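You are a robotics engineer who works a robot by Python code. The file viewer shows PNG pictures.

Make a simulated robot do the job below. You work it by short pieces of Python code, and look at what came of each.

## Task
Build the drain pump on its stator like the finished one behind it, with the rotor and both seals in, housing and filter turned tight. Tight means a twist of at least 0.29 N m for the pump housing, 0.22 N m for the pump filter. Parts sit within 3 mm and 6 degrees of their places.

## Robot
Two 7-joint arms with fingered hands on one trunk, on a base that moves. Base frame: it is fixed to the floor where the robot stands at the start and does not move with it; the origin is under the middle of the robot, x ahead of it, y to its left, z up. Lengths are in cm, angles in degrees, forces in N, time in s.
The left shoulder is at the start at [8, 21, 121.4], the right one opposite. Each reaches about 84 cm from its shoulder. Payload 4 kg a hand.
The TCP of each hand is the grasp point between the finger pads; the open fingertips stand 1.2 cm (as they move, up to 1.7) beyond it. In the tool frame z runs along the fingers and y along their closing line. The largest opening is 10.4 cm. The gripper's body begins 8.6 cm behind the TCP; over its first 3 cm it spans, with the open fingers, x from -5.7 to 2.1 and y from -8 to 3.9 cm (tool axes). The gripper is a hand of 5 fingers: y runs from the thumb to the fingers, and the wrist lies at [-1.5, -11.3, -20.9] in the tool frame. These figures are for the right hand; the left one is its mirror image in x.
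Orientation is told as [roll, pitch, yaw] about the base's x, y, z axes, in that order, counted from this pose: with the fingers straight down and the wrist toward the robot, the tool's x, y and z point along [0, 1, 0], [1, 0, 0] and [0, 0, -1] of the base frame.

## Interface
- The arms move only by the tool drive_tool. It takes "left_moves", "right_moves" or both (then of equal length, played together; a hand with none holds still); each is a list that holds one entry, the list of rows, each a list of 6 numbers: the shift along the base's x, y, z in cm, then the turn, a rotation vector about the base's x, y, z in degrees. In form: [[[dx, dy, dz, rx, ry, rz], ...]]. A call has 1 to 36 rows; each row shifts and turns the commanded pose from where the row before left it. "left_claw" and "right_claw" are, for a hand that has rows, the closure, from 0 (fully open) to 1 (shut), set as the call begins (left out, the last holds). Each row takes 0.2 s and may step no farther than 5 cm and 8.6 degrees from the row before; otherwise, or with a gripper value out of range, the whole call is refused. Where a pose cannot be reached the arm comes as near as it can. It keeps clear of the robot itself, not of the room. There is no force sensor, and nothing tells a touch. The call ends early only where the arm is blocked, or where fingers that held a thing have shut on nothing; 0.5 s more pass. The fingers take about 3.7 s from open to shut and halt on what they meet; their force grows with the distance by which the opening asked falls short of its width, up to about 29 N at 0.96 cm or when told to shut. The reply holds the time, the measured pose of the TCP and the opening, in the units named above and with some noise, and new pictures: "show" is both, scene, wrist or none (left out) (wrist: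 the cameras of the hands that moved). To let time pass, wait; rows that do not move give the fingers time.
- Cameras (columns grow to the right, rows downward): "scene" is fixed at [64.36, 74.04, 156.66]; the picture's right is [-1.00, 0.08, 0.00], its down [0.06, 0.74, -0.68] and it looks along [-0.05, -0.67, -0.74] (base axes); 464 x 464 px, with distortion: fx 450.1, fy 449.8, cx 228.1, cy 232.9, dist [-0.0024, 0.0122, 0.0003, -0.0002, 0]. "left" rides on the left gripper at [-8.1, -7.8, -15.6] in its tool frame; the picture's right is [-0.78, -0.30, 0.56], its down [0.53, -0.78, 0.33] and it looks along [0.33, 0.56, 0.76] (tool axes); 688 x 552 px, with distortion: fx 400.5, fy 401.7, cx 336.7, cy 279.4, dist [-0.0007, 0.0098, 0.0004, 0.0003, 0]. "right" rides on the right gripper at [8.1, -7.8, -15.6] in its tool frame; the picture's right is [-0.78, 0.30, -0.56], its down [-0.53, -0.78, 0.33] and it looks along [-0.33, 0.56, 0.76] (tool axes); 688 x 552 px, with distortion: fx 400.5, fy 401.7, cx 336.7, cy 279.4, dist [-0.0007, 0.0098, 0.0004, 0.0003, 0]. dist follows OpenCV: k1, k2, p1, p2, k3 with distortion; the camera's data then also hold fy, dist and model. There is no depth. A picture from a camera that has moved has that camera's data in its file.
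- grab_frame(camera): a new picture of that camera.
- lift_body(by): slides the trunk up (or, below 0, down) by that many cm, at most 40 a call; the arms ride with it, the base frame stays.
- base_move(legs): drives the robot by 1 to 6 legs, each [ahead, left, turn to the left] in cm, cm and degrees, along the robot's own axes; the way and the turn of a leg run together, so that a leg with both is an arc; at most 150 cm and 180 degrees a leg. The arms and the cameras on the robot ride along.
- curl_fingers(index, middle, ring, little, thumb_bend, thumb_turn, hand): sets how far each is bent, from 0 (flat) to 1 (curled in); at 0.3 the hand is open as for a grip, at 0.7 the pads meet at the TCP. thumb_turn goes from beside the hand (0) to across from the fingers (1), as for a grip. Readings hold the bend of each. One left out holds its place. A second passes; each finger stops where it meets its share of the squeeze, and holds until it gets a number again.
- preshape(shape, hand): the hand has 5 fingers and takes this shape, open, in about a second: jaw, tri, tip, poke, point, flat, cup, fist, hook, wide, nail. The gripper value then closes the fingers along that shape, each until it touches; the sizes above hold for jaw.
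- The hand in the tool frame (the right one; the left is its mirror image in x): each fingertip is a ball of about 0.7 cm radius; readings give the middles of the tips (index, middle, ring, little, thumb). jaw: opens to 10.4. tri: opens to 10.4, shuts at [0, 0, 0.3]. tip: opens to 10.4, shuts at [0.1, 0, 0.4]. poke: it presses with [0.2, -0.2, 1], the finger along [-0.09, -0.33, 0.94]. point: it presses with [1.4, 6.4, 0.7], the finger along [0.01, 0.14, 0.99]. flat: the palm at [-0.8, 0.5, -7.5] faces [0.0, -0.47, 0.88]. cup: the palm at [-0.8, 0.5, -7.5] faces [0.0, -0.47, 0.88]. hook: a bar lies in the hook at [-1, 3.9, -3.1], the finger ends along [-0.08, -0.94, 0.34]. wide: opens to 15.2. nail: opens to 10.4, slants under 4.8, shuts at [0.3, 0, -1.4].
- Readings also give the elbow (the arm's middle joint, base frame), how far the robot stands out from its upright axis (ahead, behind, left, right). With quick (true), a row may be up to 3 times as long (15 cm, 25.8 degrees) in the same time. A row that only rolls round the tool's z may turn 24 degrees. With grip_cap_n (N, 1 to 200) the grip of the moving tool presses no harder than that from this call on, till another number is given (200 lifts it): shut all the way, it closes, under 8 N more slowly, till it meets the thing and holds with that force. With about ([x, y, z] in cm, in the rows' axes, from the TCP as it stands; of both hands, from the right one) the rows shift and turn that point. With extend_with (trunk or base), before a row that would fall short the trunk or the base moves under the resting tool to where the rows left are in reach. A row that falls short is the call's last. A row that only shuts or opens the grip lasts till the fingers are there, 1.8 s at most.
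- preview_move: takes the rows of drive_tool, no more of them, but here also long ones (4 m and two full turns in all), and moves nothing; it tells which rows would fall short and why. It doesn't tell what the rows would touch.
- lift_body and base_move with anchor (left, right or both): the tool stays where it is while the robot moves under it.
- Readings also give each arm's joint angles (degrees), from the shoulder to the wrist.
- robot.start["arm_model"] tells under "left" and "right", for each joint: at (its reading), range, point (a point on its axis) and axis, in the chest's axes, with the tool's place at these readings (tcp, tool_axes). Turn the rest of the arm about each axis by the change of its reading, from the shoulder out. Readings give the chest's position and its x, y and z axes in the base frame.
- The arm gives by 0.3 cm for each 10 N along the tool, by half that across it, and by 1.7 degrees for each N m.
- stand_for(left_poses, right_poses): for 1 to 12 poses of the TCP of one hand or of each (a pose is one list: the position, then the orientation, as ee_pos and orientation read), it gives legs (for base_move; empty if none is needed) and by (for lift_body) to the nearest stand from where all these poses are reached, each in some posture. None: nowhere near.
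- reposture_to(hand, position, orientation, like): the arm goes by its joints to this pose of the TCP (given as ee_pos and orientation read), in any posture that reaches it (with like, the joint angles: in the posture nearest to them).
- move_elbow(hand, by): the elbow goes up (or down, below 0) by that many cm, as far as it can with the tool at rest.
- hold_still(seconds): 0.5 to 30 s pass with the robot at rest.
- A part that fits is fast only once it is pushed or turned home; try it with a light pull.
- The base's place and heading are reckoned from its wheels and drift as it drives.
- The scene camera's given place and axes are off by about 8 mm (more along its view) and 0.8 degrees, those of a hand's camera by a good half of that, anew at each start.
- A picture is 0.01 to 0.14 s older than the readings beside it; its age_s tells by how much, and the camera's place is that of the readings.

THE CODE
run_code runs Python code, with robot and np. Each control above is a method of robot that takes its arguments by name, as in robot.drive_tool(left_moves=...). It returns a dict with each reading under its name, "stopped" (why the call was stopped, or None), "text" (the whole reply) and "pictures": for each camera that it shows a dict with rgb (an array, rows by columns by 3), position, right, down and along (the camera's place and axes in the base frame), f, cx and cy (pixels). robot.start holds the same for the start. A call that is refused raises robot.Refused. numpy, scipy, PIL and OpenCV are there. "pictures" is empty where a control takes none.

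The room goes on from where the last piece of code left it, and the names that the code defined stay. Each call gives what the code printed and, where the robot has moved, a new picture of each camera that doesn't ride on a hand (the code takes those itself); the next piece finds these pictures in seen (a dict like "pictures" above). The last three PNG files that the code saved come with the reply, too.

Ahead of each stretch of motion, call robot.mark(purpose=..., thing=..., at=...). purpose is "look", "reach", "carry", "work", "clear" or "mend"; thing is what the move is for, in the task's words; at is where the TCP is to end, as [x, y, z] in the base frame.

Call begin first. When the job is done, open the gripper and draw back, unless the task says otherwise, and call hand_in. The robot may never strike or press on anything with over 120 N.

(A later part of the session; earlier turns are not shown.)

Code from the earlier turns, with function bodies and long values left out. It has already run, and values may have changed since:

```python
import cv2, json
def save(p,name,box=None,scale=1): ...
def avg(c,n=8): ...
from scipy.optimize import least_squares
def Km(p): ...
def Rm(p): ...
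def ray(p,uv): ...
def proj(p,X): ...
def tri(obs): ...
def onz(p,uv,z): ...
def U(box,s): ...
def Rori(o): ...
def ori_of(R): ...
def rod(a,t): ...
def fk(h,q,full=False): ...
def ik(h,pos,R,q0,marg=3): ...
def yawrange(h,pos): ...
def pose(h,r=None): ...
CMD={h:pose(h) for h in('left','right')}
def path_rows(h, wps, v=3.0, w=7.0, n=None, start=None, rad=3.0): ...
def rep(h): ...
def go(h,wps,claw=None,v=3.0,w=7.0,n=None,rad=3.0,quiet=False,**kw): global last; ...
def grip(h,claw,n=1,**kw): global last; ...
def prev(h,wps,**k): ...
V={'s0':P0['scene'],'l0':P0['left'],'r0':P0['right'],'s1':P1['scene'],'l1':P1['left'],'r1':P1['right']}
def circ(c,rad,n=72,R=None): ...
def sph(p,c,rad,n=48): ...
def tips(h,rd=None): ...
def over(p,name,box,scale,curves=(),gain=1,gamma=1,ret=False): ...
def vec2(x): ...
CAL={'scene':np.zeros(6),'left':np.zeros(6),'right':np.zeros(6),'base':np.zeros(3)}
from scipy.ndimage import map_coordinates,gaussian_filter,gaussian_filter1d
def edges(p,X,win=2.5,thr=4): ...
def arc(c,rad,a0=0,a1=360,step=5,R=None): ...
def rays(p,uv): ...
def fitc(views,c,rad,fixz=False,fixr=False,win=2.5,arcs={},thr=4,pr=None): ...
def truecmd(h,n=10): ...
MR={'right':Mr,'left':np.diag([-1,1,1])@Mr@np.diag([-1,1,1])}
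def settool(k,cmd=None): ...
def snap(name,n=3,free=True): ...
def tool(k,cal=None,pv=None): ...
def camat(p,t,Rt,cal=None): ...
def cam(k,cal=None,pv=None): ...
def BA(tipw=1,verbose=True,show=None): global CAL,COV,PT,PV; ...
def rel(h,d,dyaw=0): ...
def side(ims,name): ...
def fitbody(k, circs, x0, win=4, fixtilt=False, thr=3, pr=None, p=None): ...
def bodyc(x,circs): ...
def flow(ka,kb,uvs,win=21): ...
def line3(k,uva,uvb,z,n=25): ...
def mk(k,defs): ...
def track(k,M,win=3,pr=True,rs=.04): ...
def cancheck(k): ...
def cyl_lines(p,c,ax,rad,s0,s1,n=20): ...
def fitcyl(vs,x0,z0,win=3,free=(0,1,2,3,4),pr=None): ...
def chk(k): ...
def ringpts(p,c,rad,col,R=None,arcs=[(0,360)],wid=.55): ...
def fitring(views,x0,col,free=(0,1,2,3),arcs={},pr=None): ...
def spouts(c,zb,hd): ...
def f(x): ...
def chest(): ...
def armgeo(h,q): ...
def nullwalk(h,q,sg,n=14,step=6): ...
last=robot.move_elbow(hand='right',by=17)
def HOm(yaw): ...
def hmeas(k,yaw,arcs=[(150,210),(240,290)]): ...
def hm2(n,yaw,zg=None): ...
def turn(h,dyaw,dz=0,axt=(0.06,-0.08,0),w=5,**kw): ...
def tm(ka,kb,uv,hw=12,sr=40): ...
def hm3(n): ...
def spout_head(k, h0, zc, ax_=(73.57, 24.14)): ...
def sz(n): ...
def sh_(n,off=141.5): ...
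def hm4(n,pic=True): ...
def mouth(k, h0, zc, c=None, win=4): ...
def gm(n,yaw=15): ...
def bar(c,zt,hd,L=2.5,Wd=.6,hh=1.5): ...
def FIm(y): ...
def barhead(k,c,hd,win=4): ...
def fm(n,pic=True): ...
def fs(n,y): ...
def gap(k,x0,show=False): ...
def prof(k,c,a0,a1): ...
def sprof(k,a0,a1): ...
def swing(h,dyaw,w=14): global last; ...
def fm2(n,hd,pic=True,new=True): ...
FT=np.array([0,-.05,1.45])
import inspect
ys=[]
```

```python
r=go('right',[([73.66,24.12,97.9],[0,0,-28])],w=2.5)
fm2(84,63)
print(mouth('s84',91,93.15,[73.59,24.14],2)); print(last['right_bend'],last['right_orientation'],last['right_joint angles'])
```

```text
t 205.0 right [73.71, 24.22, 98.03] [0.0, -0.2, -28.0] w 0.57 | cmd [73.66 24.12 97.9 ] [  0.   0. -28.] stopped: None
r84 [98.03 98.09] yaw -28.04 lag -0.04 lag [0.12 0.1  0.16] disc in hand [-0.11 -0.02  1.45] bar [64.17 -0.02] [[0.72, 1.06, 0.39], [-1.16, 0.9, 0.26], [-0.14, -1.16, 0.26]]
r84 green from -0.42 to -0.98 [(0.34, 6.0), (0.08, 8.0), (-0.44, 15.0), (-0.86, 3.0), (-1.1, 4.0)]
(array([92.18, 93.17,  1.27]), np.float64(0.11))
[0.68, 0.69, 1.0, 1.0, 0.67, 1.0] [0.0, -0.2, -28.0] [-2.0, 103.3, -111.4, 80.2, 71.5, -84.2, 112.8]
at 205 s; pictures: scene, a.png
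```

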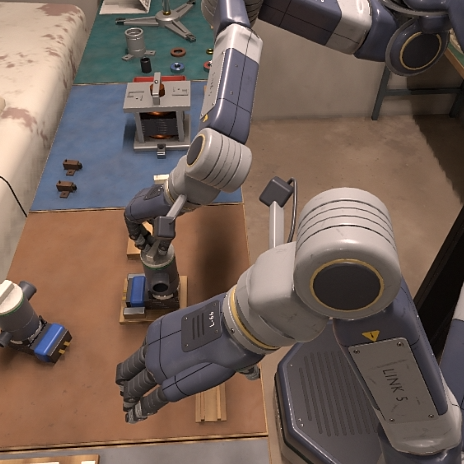

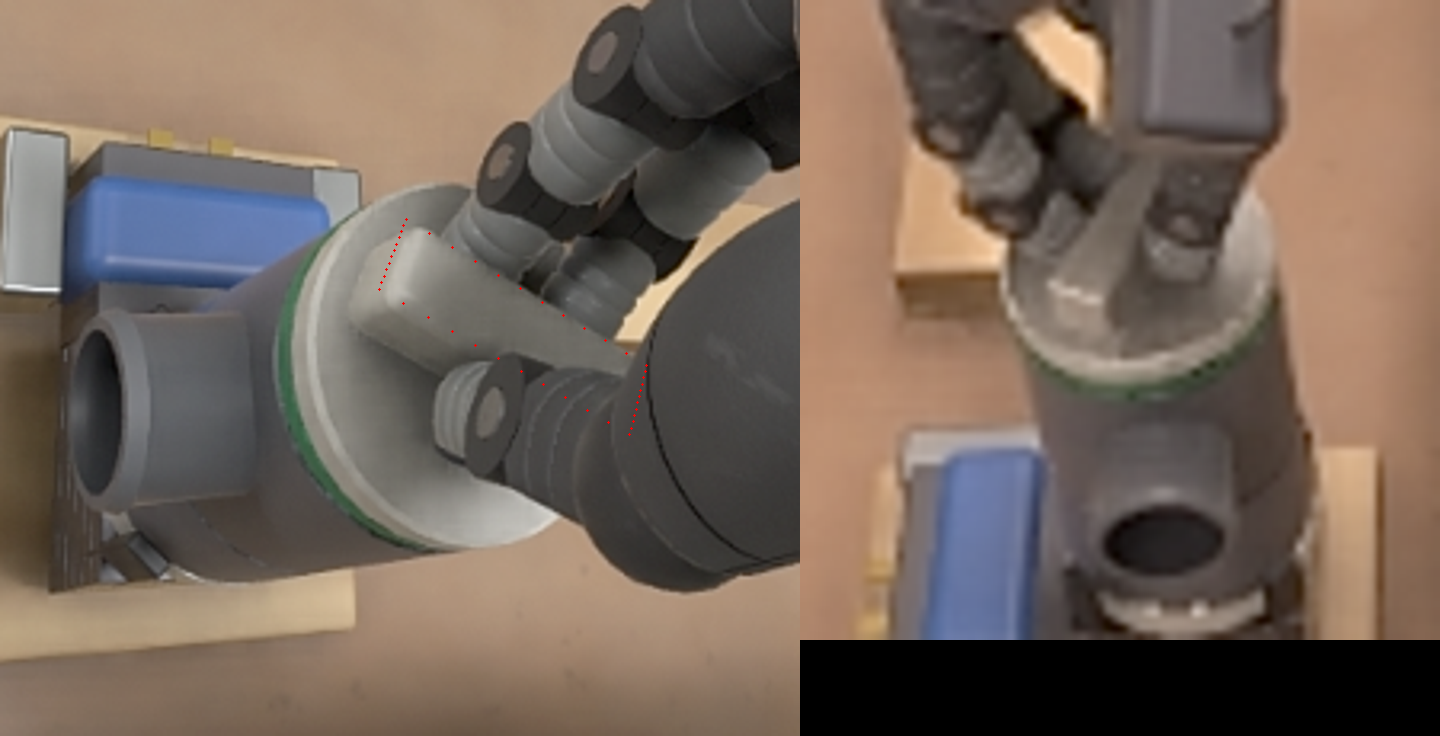

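```python
r=go('right',[([73.66,24.12,97.88],[0,0,-44])],w=3)
fm2(85,47)
print(mouth('s85',91,93.15,[73.59,24.14],2)); print(last['right_bend'],last['right_orientation'],last['right_joint angles'],last["right joints allow a turn about the tool's z of"])
```

```text
t 206.7 right [73.75, 24.21, 98.0] [-0.2, 0.0, -44.1] w 0.61 | cmd [73.66 24.12 97.88] [  0.   0. -44.] stopped: None
r85 [98.   97.99] yaw -44.10 lag -0.10 lag [0.14 0.09 0.11] disc in hand [-0.09 -0.28  1.45] bar [43.97 -0.14] [[0.72, 1.06, 0.39], [-1.14, 1.1, 0.36], [-0.3, -1.22, 0.31]]
r85 green from -0.02 to -0.56 [(-0.02, 19.0)]
(array([91.94, 93.13,  1.25]), np.float64(0.09))
[0.68, 0.68, 1.0, 1.0, 0.67, 1.0] [-0.2, 0.0, -44.1] [-7.5, 101.8, -111.6, 71.5, 76.5, -93.1, 122.0] [60.0, -200.0]
at 207 s; pictures: scene, a.png
```

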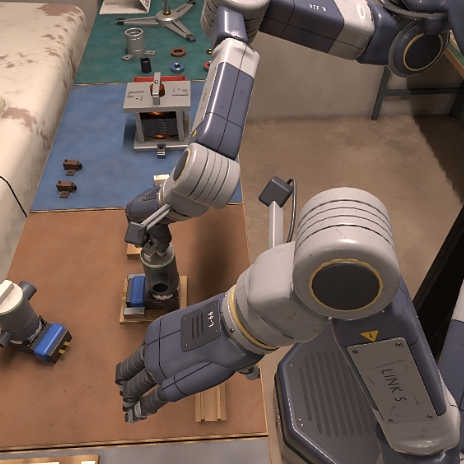

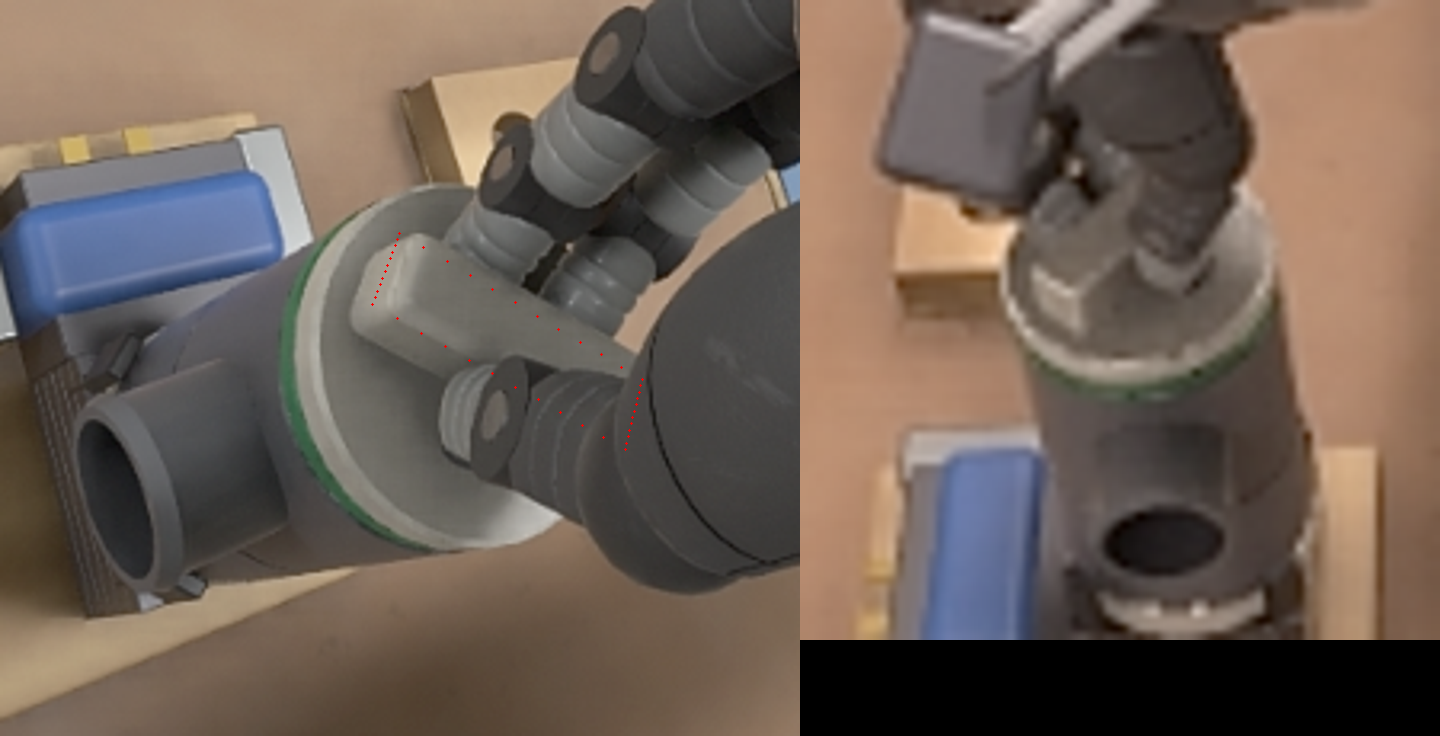

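```python
print([k for k in V if k[0]=='r' and k[1:].isdigit() and int(k[1:])>=55])
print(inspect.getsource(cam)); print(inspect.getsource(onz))
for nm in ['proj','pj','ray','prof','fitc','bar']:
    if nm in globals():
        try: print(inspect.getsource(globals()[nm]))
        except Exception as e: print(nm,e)
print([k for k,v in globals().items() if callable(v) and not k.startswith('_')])
for k in ['r%d'%i for i in range(74,86)]:
    if k in V: print(k,V[k]['rd']['time_s'],V[k]['rd']['right_orientation'],np.round(ori_of(V[k]['R']@MR['right'].T),2),V[k]['rd']['right_ee_pos'],V[k]['rd']['right_gripper_width'])
from PIL import Image
Image.fromarray(np.hstack([V['r81']['rgb'],V['r85']['rgb']])).save('a.png')
```

```text
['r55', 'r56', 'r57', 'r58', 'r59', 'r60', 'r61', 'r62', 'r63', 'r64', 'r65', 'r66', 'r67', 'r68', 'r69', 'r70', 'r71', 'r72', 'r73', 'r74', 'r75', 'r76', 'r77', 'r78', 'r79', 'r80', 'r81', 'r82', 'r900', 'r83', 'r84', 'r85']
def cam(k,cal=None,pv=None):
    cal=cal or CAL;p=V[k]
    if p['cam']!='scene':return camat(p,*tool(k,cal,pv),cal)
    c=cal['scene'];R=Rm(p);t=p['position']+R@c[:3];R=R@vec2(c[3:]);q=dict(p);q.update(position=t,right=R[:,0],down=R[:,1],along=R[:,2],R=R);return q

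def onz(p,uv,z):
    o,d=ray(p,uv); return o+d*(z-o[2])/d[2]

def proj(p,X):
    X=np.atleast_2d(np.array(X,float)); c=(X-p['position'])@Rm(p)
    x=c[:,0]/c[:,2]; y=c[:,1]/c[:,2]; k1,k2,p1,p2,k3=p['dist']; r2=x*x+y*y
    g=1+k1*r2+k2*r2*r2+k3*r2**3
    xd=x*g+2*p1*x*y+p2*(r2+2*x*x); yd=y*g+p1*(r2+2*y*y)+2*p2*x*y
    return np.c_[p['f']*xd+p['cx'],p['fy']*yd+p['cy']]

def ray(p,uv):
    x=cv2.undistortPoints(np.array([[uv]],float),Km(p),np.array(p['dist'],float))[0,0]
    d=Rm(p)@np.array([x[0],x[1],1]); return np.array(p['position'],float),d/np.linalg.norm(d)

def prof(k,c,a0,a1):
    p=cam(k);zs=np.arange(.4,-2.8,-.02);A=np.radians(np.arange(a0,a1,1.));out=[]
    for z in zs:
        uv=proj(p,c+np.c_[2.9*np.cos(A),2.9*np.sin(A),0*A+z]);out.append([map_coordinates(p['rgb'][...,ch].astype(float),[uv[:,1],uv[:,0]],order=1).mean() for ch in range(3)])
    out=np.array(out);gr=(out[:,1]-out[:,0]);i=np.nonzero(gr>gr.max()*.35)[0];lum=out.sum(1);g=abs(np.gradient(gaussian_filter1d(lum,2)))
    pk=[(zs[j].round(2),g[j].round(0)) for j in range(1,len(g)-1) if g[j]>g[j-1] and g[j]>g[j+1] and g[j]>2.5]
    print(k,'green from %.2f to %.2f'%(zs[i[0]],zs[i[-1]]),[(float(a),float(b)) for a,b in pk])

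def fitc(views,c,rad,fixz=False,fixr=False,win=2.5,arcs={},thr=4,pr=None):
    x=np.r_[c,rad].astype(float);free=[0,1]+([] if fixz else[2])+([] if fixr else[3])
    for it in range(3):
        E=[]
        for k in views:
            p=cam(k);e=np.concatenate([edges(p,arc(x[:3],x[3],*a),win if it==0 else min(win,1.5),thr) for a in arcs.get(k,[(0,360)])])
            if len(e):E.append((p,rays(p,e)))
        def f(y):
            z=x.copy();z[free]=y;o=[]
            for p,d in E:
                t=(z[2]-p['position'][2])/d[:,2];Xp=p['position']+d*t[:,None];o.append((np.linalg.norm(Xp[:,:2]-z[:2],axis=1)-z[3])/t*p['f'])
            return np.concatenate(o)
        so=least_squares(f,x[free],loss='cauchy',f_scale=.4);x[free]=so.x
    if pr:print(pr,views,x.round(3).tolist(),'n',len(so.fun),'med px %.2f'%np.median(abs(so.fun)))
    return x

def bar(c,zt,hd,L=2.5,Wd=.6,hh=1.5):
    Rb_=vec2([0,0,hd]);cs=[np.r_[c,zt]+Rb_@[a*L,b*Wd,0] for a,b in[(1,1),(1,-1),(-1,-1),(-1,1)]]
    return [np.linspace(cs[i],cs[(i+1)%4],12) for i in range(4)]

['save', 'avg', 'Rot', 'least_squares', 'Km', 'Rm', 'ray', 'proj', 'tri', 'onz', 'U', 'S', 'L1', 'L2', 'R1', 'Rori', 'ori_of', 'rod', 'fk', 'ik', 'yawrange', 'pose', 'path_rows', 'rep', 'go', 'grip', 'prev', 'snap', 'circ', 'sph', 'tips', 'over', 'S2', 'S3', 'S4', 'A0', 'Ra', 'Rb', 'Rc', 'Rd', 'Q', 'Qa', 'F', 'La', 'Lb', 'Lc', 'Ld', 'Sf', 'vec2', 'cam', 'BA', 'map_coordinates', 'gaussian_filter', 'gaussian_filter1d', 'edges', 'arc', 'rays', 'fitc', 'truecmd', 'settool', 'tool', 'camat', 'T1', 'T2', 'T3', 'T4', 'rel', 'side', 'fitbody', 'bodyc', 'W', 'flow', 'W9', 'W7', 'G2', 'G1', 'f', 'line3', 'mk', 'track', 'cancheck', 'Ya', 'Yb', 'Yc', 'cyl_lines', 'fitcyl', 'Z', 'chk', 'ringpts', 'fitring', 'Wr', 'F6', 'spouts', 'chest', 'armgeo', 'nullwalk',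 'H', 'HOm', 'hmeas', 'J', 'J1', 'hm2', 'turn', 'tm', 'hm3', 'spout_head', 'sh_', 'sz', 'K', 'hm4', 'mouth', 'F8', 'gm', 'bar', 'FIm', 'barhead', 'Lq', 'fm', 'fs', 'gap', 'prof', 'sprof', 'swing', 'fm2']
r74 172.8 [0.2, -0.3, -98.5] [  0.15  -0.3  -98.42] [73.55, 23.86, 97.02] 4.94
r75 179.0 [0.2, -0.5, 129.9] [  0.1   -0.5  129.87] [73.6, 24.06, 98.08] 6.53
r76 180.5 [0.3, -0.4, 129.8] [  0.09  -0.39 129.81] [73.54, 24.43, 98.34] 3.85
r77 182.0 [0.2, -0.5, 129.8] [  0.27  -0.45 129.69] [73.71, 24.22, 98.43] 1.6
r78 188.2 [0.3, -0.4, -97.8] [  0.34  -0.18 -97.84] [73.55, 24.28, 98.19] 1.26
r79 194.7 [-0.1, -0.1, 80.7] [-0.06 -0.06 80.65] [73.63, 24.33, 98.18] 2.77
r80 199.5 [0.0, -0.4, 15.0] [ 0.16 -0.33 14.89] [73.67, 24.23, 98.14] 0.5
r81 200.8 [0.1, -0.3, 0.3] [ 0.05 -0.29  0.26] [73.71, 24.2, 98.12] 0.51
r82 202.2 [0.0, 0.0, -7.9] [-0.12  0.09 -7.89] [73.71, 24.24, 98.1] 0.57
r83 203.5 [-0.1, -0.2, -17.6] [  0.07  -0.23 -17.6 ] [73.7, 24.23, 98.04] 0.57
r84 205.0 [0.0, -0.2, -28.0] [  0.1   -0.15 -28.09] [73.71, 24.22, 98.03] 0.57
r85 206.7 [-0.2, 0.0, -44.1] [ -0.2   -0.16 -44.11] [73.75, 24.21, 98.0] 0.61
at 207 s; pictures: a.png
```

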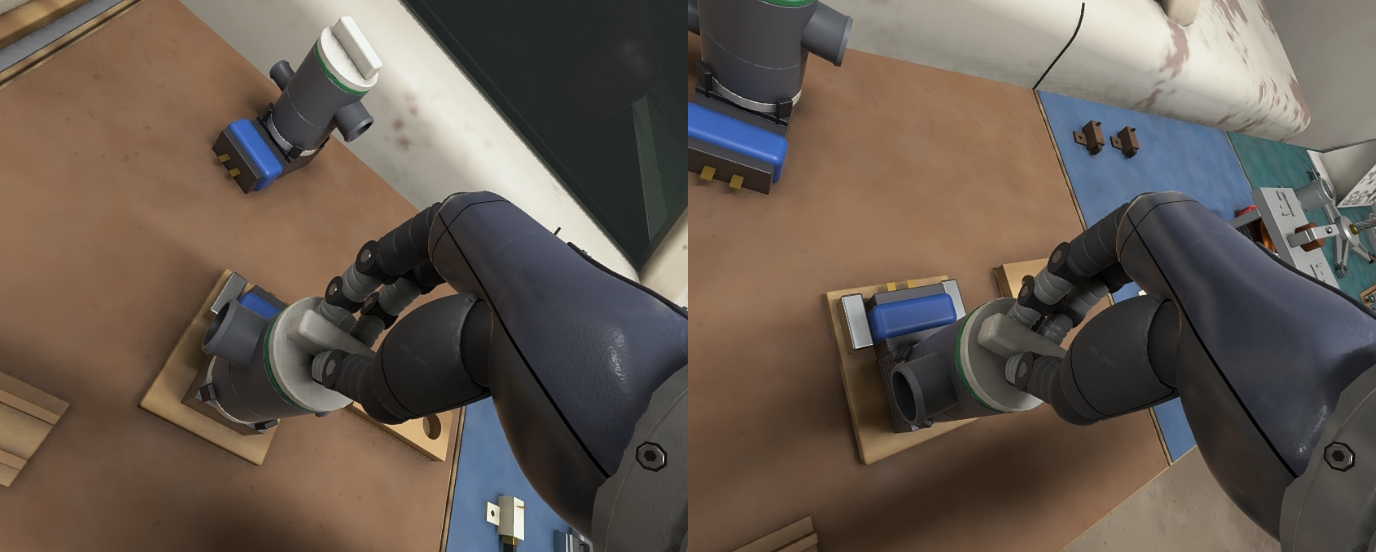

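```python
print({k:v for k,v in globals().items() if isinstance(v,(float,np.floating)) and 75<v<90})
def hp(im):
    g=np.log(im.astype(float).sum(2)+10);return (gaussian_filter(g,.8)-gaussian_filter(g,4)).astype(np.float32)
HM=np.ones((552,688),np.uint8)
cv2.fillPoly(HM,[np.array([[250,300],[310,270],[350,230],[440,180],[500,180],[688,295],[688,552],[545,552],[455,420],[380,440],[260,425]])],0)
def match2(k0,k1,z0,step=14,hw=12):
    p0,p1=cam(k0),cam(k1);a=hp(p0['rgb']);b=hp(p1['rgb'])
    uu,vv=np.meshgrid(np.arange(688.),np.arange(552.));d=rays(p0,np.c_[uu.ravel(),vv.ravel()]);t=np.clip((z0-p0['position'][2])/np.minimum(d[:,2],-1e-3),0,300)
    m=proj(p1,p0['position']+d*t[:,None]).reshape(552,688,2).astype(np.float32)
    bw=cv2.remap(b,m[...,0],m[...,1],cv2.INTER_CUBIC);mw=cv2.remap(HM,m[...,0],m[...,1],cv2.INTER_NEAREST)*HM
    out=[];s=5
    for v in range(hw+s,552-hw-s,step):
        for u in range(hw+s,688-hw-s,step):
            if mw[v-hw-s:v+hw+s+1,u-hw-s:u+hw+s+1].min()==0:continue
            T=a[v-hw:v+hw+1,u-hw:u+hw+1];gy,gx=np.gradient(T);ev=np.linalg.eigvalsh([[(gx*gx).sum(),(gx*gy).sum()],[(gx*gy).sum(),(gy*gy).sum()]])
            if ev[0]<.2*ev[1]:continue
            c=cv2.matchTemplate(bw[v-hw-s:v+hw+s+1,u-hw-s:u+hw+s+1],T,cv2.TM_CCOEFF_NORMED);j,i=np.unravel_index(c.argmax(),c.shape)
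            if c.max()<.75 or min(i,j)==0 or max(i,j)==2*s:continue
            di=.5*(c[j,i-1]-c[j,i+1])/(c[j,i-1]-2*c[j,i]+c[j,i+1]);dj=.5*(c[j-1,i]-c[j+1,i])/(c[j-1,i]-2*c[j,i]+c[j+1,i])
            q=[[v+j-s+dj],[u+i-s+di]];out.append([u,v,map_coordinates(m[...,0],q,order=1)[0],map_coordinates(m[...,1],q,order=1)[0]])
    return np.array(out)
def relyaw(k0,k1,z0):
    M=match2(k0,k1,z0);p0=cam(k0);d=rays(p0,M[:,:2]);t1,R1_=tool(k1)
    def f(x):
        X=p0['position']+d*((z0+x[6]-p0['position'][2])/d[:,2])[:,None]
        p1=camat(V[k1],t1+x[:3],vec2(x[3:6])@R1_,CAL)
        return np.r_[(proj(p1,X)-M[:,2:]).ravel(),x[:3]*3,x[6]*3]
    so=least_squares(f,np.zeros(7),loss='soft_l1',f_scale=.5);so=least_squares(f,so.x,loss='cauchy',f_scale=.25)
    y=ori_of(vec2(so.x[3:6])@R1_)[2]-ori_of(tool(k0)[1])[2]
    print(k0,k1,len(M),'med %.2f'%np.median(abs(so.fun)),so.x.round(2),'dyaw %.3f'%y);return y
```

```text
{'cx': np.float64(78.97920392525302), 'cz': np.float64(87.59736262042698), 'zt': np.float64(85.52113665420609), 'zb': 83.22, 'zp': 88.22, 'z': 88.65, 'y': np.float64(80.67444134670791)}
at 207 s; pictures: none, as the robot has not moved
```

```python
for z0 in [81.5,82,82.5,83]:
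    relyaw('r80','r81',z0)
```

```text
r80 r81 213 med 0.19 [ 0.11  0.04  0.05 -0.14  0.09  0.13  0.01] dyaw -14.535
r80 r81 215 med 0.16 [ 0.09 -0.    0.06 -0.12  0.13  0.14  0.  ] dyaw -14.523
r80 r81 216 med 0.18 [ 0.06 -0.03  0.05 -0.13  0.13  0.15  0.  ] dyaw -14.510
r80 r81 220 med 0.19 [ 0.02 -0.08  0.05 -0.1   0.11  0.14 -0.  ] dyaw -14.517
at 207 s; pictures: none, as the robot has not moved
```

```python
CY={80:15,81:0,82:-8,83:-18,84:-28,85:-44};YY={80:15.}
for i in range(81,86):
    a=relyaw('r%d'%(i-1),'r%d'%i,82.);b=relyaw('r%d'%i,'r%d'%(i-1),82.);YY[i]=YY[i-1]+(a-b)/2
print({i:round(YY[i]-CY[i],2) for i in YY})
side([over(cam('r%d'%i),None,(255,270,415,420),2.4,[],gamma=.7,ret=True) for i in (80,81,83,85)],'a.png')
for i in range(80,86):print(i,np.array(V['r%d'%i]['rd']['right_fingertips'])[[0,1,4]].tolist(),V['r%d'%i]['rd']['right_joint angles'])
```

```text
r80 r81 215 med 0.16 [ 0.09 -0.    0.06 -0.12  0.13  0.14  0.  ] dyaw -14.523
r81 r80 290 med 0.15 [-0.08  0.01 -0.05  0.1  -0.11 -0.15  0.  ] dyaw 14.515
r81 r82 340 med 0.24 [ 0.06 -0.02 -0.    0.17  0.09 -0.37  0.  ] dyaw -8.545
r82 r81 381 med 0.20 [-0.06  0.03  0.02 -0.18 -0.06  0.37  0.  ] dyaw 8.544
r82 r83 278 med 0.23 [-0.01  0.05 -0.   -0.03  0.03  0.45  0.  ] dyaw -9.258
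r83 r82 318 med 0.20 [ 0.   -0.04  0.    0.01 -0.05 -0.44  0.  ] dyaw 9.263
r83 r84 274 med 0.36 [-0.02 -0.07 -0.01  0.21  0.04  0.17 -0.  ] dyaw -10.269
r84 r83 326 med 0.30 [ 0.02  0.07  0.02 -0.19 -0.03 -0.17 -0.  ] dyaw 10.272
r84 r85 202 med 0.22 [ 0.01 -0.05  0.02  0.08  0.01 -0.11  0.  ] dyaw -16.173
r85 r84 265 med 0.16 [-0.01  0.04 -0.06 -0.06 -0.06  0.12  0.  ] dyaw 16.178
{80: 0.0, 81: np.float64(0.48), 82: np.float64(-0.06), 83: np.float64(0.68), 84: np.float64(0.41), 85: np.float64(0.23)}
80 [[0.68, 1.13, 0.45], [-1.03, 0.87, 0.23], [0.06, -1.19, 0.26]] [13.8, 105.1, -109.8, 92.4, 66.1, -55.3, 77.1]
81 [[0.88, 1.01, 0.39], [-1.16, 0.9, 0.26], [0.01, -1.32, 0.27]] [8.4, 105.1, -110.6, 90.3, 65.7, -65.8, 91.8]
82 [[0.72, 1.06, 0.39], [-1.16, 0.9, 0.26], [0.01, -1.32, 0.27]] [5.4, 104.4, -110.4, 87.9, 66.9, -71.9, 98.0]
83 [[0.72, 1.06, 0.39], [-1.16, 0.9, 0.26], [-0.14, -1.16, 0.26]] [1.7, 104.1, -111.0, 84.7, 68.8, -78.0, 105.7]
84 [[0.72, 1.06, 0.39], [-1.16, 0.9, 0.26], [-0.14, -1.16, 0.26]] [-2.0, 103.3, -111.4, 80.2, 71.5, -84.2, 112.8]
85 [[0.72, 1.06, 0.39], [-1.14, 1.1, 0.36], [-0.3, -1.22, 0.31]] [-7.5, 101.8, -111.6, 71.5, 76.5, -93.1, 122.0]
at 207 s; pictures: a.png
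```

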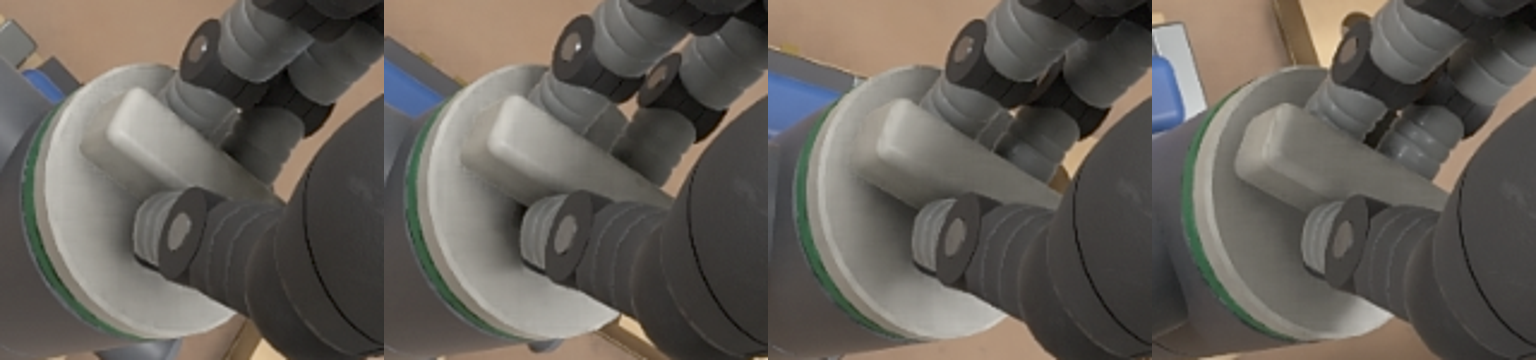

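```python
def step(n,yaw,z,hd):
    go('right',[([73.64,24.12,z],[0,0,yaw])],w=3)
    fm2(n,hd,pic=False);CY[n]=yaw
    a=relyaw('r%d'%(n-1),'r%d'%n,82.);b=relyaw('r%d'%n,'r%d'%(n-1),82.);YY[n]=YY[n-1]+(a-b)/2
    print({i:round(float(YY[i]-CY[i]),2) for i in YY})
    print(mouth('s%d'%n,91,93.15,[73.59,24.14],2),last['right_bend'],last['right_joint angles'],last["right joints allow a turn about the tool's z of"])
    side([over(cam('r%d'%i),None,(255,270,415,420),3,[],gamma=.7,ret=True) for i in (n-1,n)]+[over(cam('s%d'%n),None,(120,220,195,310),5,[],gamma=.7,ret=True)],'a.png')
step(86,-60,97.86,32)
```

```text
t 208.3 right [73.86, 24.19, 97.98] [0.1, -0.1, -59.6] w 0.61 | cmd [73.64 24.12 97.86] [  0.   0. -60.] stopped: None
r86 [97.98 97.96] yaw -59.67 lag 0.33 lag [0.21 0.03 0.11] disc in hand [-0.09 -0.27  1.45] bar [28.66 -0.12] [[0.72, 1.06, 0.39], [-1.14, 1.1, 0.36], [-0.3, -1.22, 0.31]]
r86 green from -0.02 to -0.58 [(-0.02, 21.0)]
r85 r86 247 med 0.17 [-0.07 -0.01 -0.02 -0.03 -0.14 -0.16 -0.  ] dyaw -15.729
r86 r85 302 med 0.13 [ 0.07  0.01  0.03  0.04  0.15  0.16 -0.  ] dyaw 15.726
{80: 0.0, 81: 0.48, 82: -0.06, 83: 0.68, 84: 0.41, 85: 0.23, 86: 0.5}
(array([92.03, 93.11,  1.25]), np.float64(0.08)) [0.68, 0.68, 1.0, 1.0, 0.67, 1.0] [-12.1, 99.4, -111.6, 62.0, 80.6, -100.4, 130.7] [50.0, -220.0]
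at 208 s; pictures: scene, a.png
```

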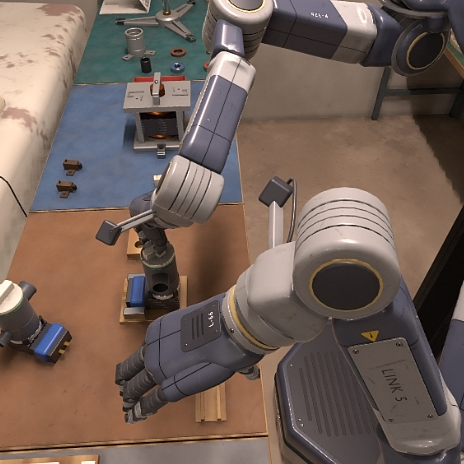

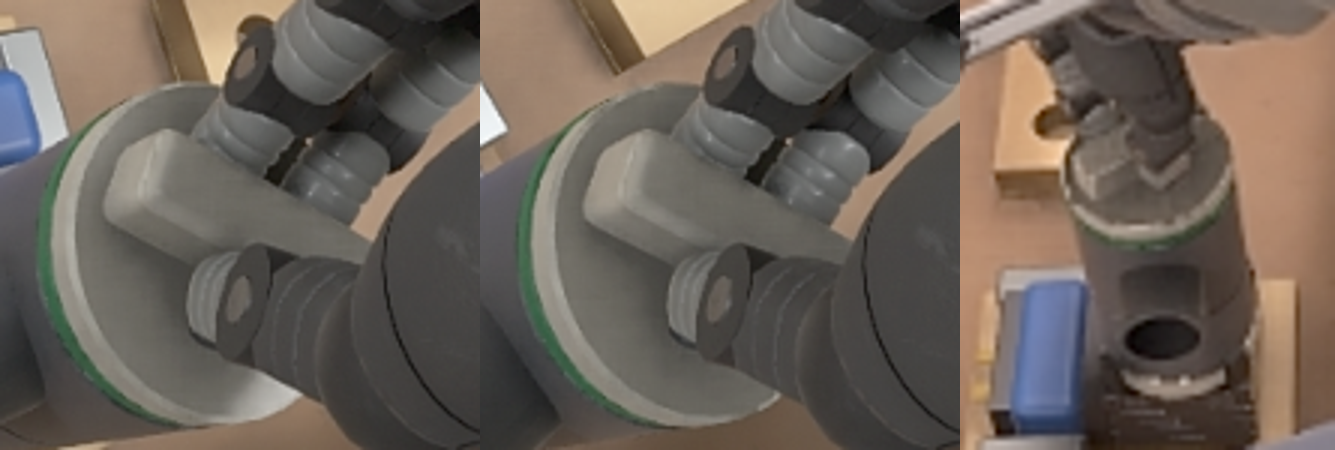

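```python
step(87,-80,97.84,10)
```

```text
t 210.1 right [73.81, 24.1, 98.17] [-0.2, -0.4, -80.1] w 0.6 | cmd [73.64 24.12 97.84] [  0.   0. -80.] stopped: None
r87 [98.17 97.97] yaw -80.13 lag -0.13 lag [ 0.28 -0.03  0.23] disc in hand [-0.07 -0.27  1.45] bar [12.05 -0.21] [[0.72, 1.06, 0.39], [-1.14, 1.1, 0.36], [-0.3, -1.22, 0.31]]
r87 green from -0.04 to -0.58 [(-0.02, 26.0), (-0.26, 3.0)]
r86 r87 193 med 0.22 [-0.08 -0.01 -0.11  0.08  0.14  0.27 -0.  ] dyaw -20.186
r87 r86 314 med 0.15 [ 0.06  0.03  0.14 -0.05 -0.1  -0.28 -0.  ] dyaw 20.177
{80: 0.0, 81: 0.48, 82: -0.06, 83: 0.68, 84: 0.41, 85: 0.23, 86: 0.5, 87: 0.32}
(array([92.02, 93.12,  1.24]), np.float64(0.04)) [0.68, 0.68, 1.0, 1.0, 0.67, 1.0] [-17.6, 95.5, -109.4, 47.0, 84.4, -109.5, 140.3] [30.0, -240.0]
at 210 s; pictures: scene, a.png
```

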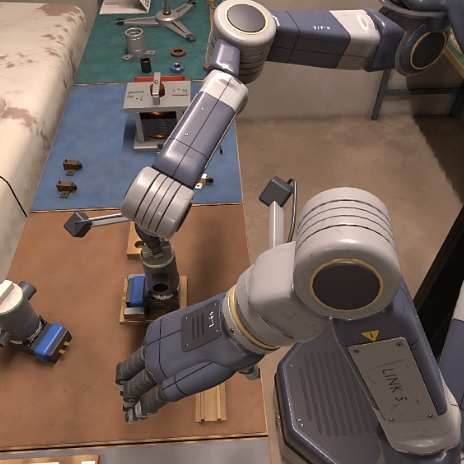

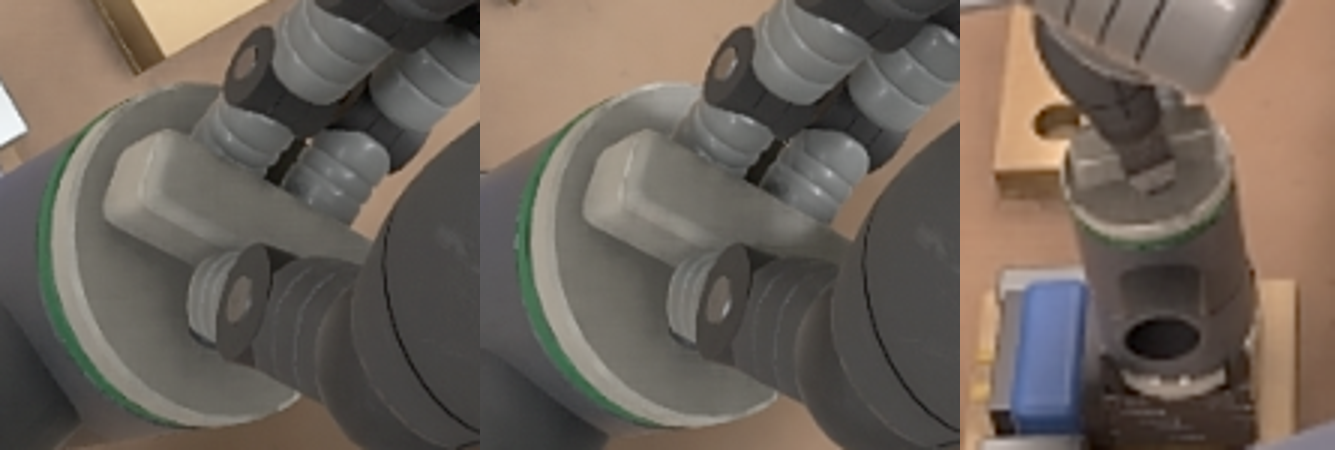

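```python
print(FT)
snap('l87',n=6)
side([over(cam('r%d'%i),None,(258,300,318,410),5,[],gamma=.7,ret=True) for i in (78,80,83,85,87)],'a.png')
side([over(cam('s%d'%i),None,(135,240,183,280),8,[],gamma=.7,ret=True) for i in (78,80,84,87) if 's%d'%i in V],'b.png')
Image.fromarray(V['l87']['rgb']).save('c.png')
```

```text
[ 0.   -0.05  1.45]
at 210 s; pictures: a.png, b.png, c.png
```

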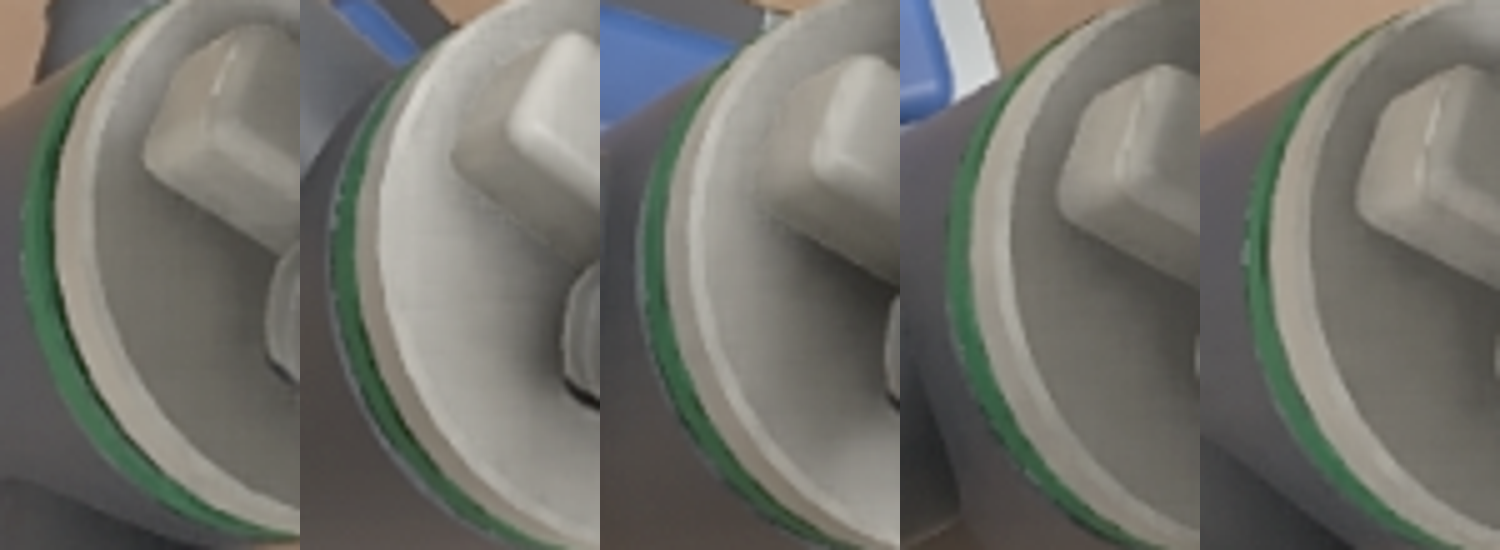

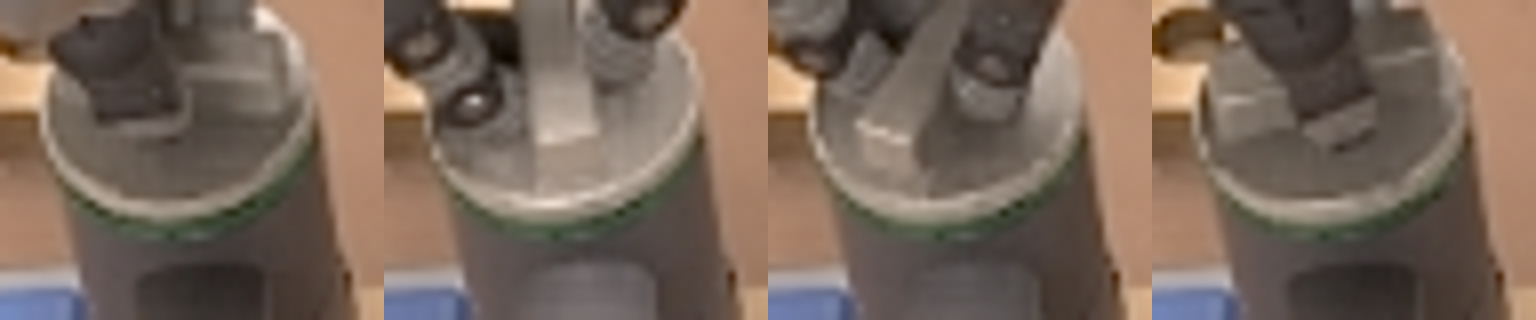

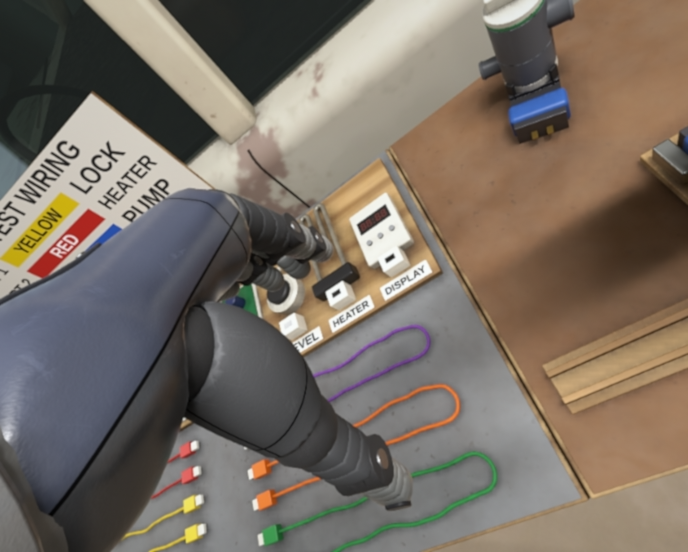

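```python
step(88,-98,97.82,-7)
```

```text
t 211.9 right [73.79, 24.06, 98.15] [0.0, -0.4, -98.0] w 0.6 | cmd [73.64 24.12 97.82] [  0.   0. -98.] stopped: None
r88 [98.15 97.99] yaw -97.99 lag 0.01 lag [ 0.17 -0.07  0.25] disc in hand [-0.09 -0.26  1.45] bar [-8.51 -0.15] [[0.72, 1.06, 0.39], [-1.14, 1.1, 0.36], [-0.3, -1.22, 0.31]]
r88 green from -0.04 to -0.58 [(-0.02, 24.0), (-0.26, 3.0)]
r87 r88 169 med 0.29 [ 0.11 -0.04 -0.2   0.01 -0.1   0.06  0.01] dyaw -17.808
r88 r87 259 med 0.16 [-0.13  0.05  0.17 -0.07  0.11 -0.05  0.01] dyaw 17.821
{80: 0.0, 81: 0.48, 82: -0.06, 83: 0.68, 84: 0.41, 85: 0.23, 86: 0.5, 87: 0.32, 88: 0.51}
(array([92.  , 93.11,  1.25]), np.float64(0.08)) [0.68, 0.68, 1.0, 1.0, 0.67, 1.0] [-22.4, 92.9, -108.6, 32.6, 88.5, -115.2, 148.4] [10.0, -260.0]
at 212 s; pictures: scene, a.png
```

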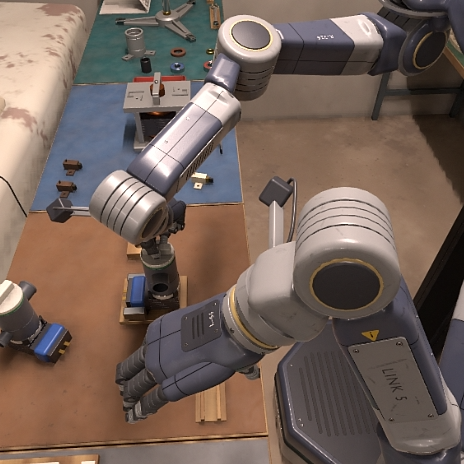

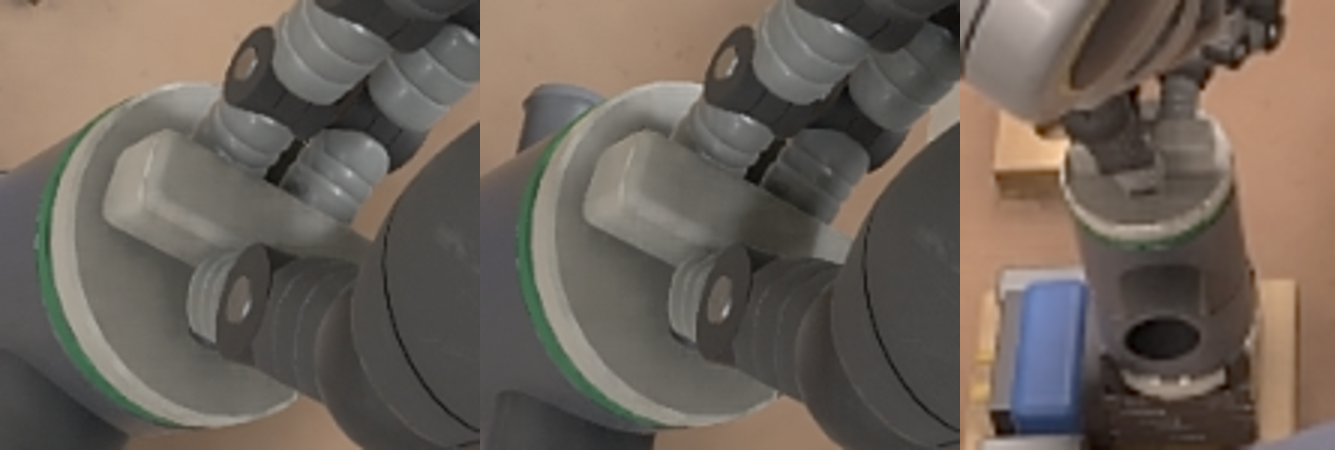

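```python
snap('s88',n=16);snap('r88',n=8,free=False)
for i in range(75,89):
    if 's%d'%i in V: sprof('s%d'%i,70,130)
import matplotlib
```

```text
s75 [(97.2, -4.0), (96.56, -12.0), (96.1, 3.0)]
s77 [(97.06, 6.0), (96.56, -17.0), (96.14, 6.0)]
s78 [(96.86, 10.0), (96.32, -14.0)]
s79 [(97.68, 4.0), (96.86, 3.0), (96.3, -12.0)]
s80 [(97.06, 11.0), (96.66, -13.0), (96.2, -11.0)]
s81 [(97.02, 10.0), (96.64, -10.0), (96.2, -11.0)]
s82 [(97.02, 10.0), (96.64, -9.0), (96.18, -11.0)]
s83 [(97.0, 11.0), (96.62, -8.0), (96.16, -11.0)]
s84 [(96.98, 12.0), (96.58, -5.0), (96.18, -11.0)]
s85 [(96.92, 10.0), (96.16, -11.0)]
s86 [(96.9, 11.0), (96.14, -10.0)]
s87 [(96.92, 12.0), (96.52, -3.0), (96.12, -10.0)]
s88 [(96.9, 14.0), (96.52, -4.0), (96.08, -11.0)]
Traceback (most recent call last):
  File "code125", line 4, in <module>
    import matplotlib
ModuleNotFoundError: No module named 'matplotlib'
at 212 s; pictures: none, as the robot has not moved
```

```python
def hprof(k,a0=110,a1=150):
    t,R=tool(k);p=cam(k);y=ori_of(R)[2];c=t+R@np.array([-.1,-.05,1.45]);zs=np.arange(.8,-2,-.01);A=np.radians(np.arange(y+a0,y+a1,1.));out=[]
    for z in zs:
        uv=proj(p,c+np.c_[2.9*np.cos(A),2.9*np.sin(A),0*A+z]);out.append([map_coordinates(p['rgb'][...,ch].astype(float),[uv[:,1],uv[:,0]],order=1).mean() for ch in range(3)])
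    out=np.array(out);gr=(out[:,1]-out[:,0]);g=np.gradient(gaussian_filter1d(gr,4));r_=np.gradient(gaussian_filter1d(out[:,0],4))
    print(k,'green edges %.2f %.2f width %.2f | red fall %.2f'%(zs[g.argmax()],zs[g.argmin()],zs[g.argmax()]-zs[g.argmin()],zs[r_.argmin()]),'d %.2f'%(zs[r_.argmin()]-zs[g.argmin()]))
for i in range(77,89):hprof('r%d'%i)
side([over(cam('r%d'%i),None,(250,285,370,425),6,[],gamma=.7,ret=True) for i in (78,88)],'a.png')
side([over(cam('s%d'%i),None,(135,240,183,280),10,[],gamma=.7,ret=True) for i in (78,85,88)],'b.png')
```

```text
r77 green edges -0.35 -1.24 width 0.89 | red fall -0.33 d 0.91
r78 green edges -0.57 -1.21 width 0.64 | red fall -0.47 d 0.74
r79 green edges -0.76 -1.33 width 0.57 | red fall -0.72 d 0.61
r80 green edges -0.60 -1.07 width 0.47 | red fall -0.60 d 0.47
r81 green edges -0.65 -1.12 width 0.47 | red fall -0.64 d 0.48
r82 green edges -0.64 -1.11 width 0.47 | red fall -0.63 d 0.48
r83 green edges -0.44 -0.91 width 0.47 | red fall -0.42 d 0.49
r84 green edges -0.41 -0.87 width 0.46 | red fall -0.40 d 0.47
r85 green edges -0.33 -0.81 width 0.48 | red fall -0.32 d 0.49
r86 green edges -0.33 -0.81 width 0.48 | red fall -0.31 d 0.50
r87 green edges -0.38 -0.86 width 0.48 | red fall -0.33 d 0.53
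r88 green edges -0.33 -0.84 width 0.51 | red fall -0.31 d 0.53
at 212 s; pictures: a.png, b.png
```

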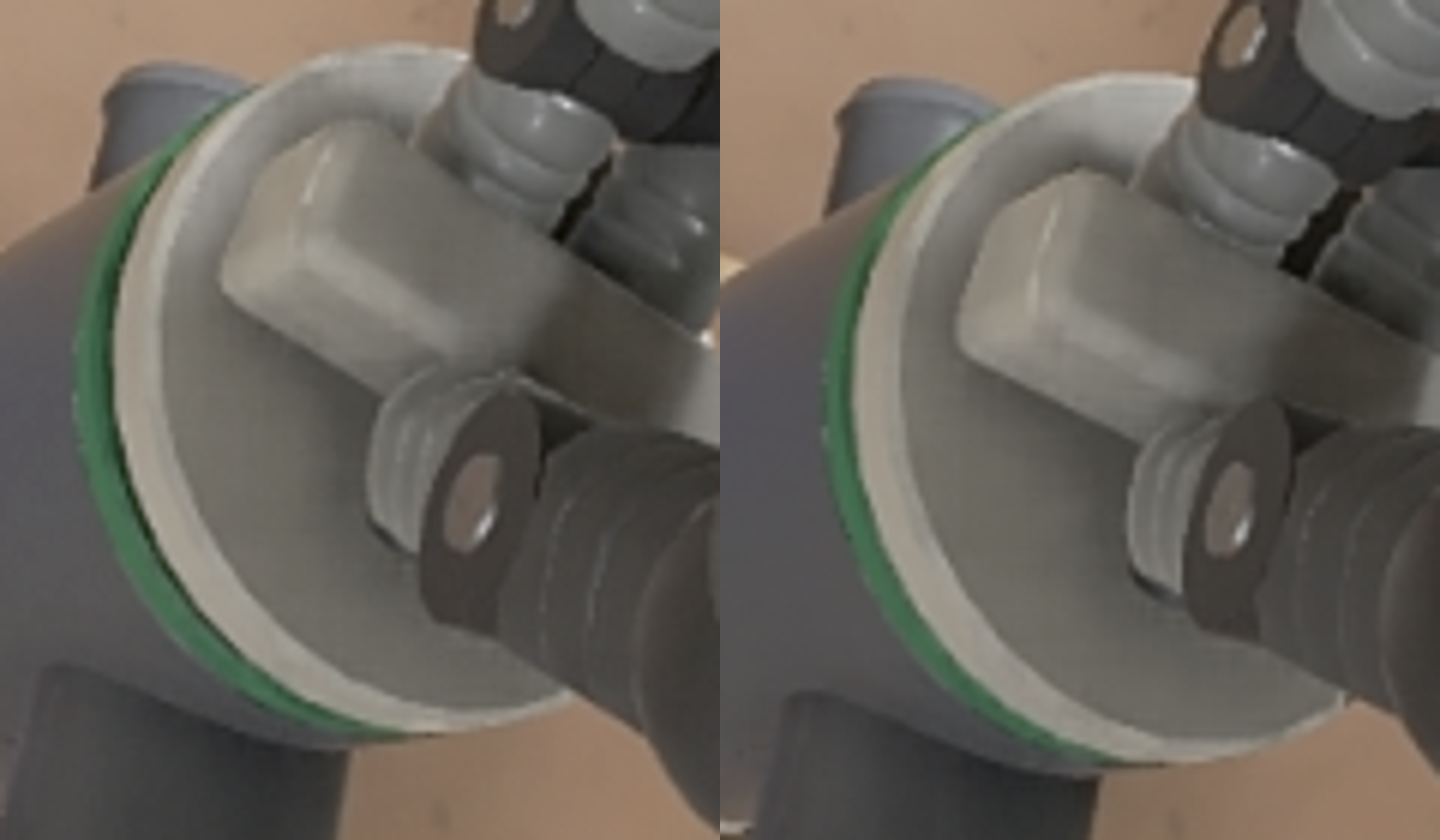

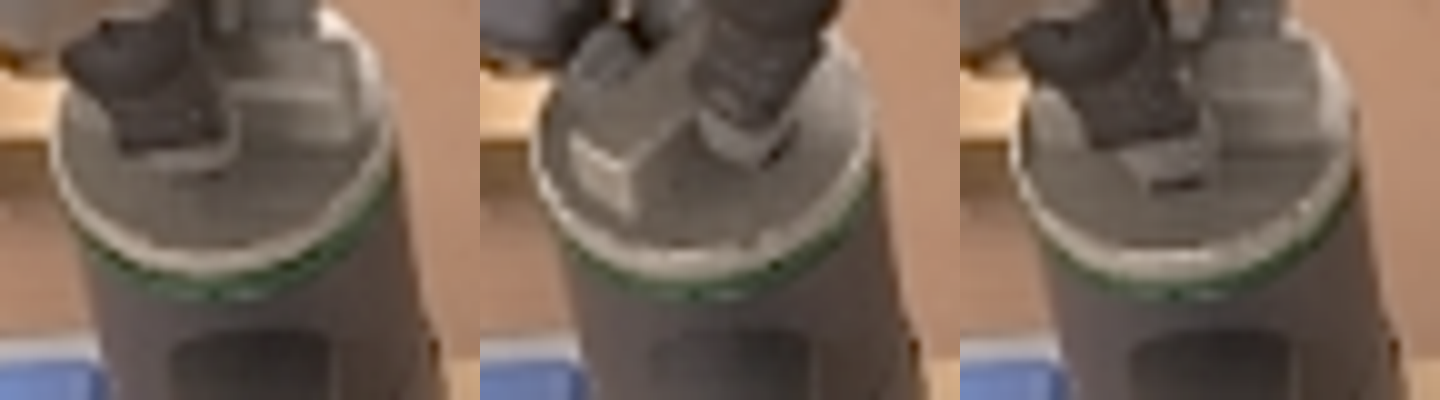

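```python
robot.mark(purpose='work',thing='pump filter',at=[73.64,24.14,97.95])
grip('right',0.7)
n=14;wt=np.minimum(1,np.minimum(np.arange(n)+.8,n-np.arange(n)-.2)/1.9);wt=wt/wt.sum()*174
rows=[[0,0,1.2,0,0,0],[0,0,1.2,0,0,4]]+[[0,0,0,0,0,float(a)] for a in wt]+[[0,.02,-.8,0,0,3],[0,0,-.9,0,0,0],[0,0,-.52,0,0,0]]
last=robot.drive_tool(right_moves=[rows]);CMD['right']=(CMD['right'][0]+np.array(rows)[:,:3].sum(0),vec2([0,0,181])@CMD['right'][1]);rep('right')
if last['stopped']:print(last['text'])
fm2(89,172)
```

```text
t 213.4 right [73.74, 24.23, 97.91] [-0.1, -0.1, -97.9] w 3.21 | cmd [73.64 24.12 97.82] [  0.   0. -98.] stopped: None
[[0.88, 2.4, 0.33], [-0.93, 2.2, 0.43], [-2.41, -0.73, -5.7], [-3.74, -0.67, -6.33], [0.05, -2.51, 0.29]] [0.56, 0.58, 0.96, 0.97, 0.57, 1.0]
t 217.6 right [73.74, 24.24, 97.89] [0.1, -0.1, 83.0] w 3.2 | cmd [73.64 24.14 98.  ] [ 0.  0. 83.] stopped: None
r89 [97.89 97.99] yaw 82.87 lag -0.13 lag [ 0.05  0.08 -0.06] disc in hand [-0.02 -0.12  1.45] bar [175.41  -0.07] [[0.9, 2.28, 0.41], [-0.93, 2.2, 0.43], [0.04, -2.41, 0.21]]
r89 green from -0.48 to -0.98 [(-0.0, 32.0), (-0.52, 22.0), (-0.92, 11.0), (-1.1, 12.0)]
at 218 s; pictures: scene, a.png
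```

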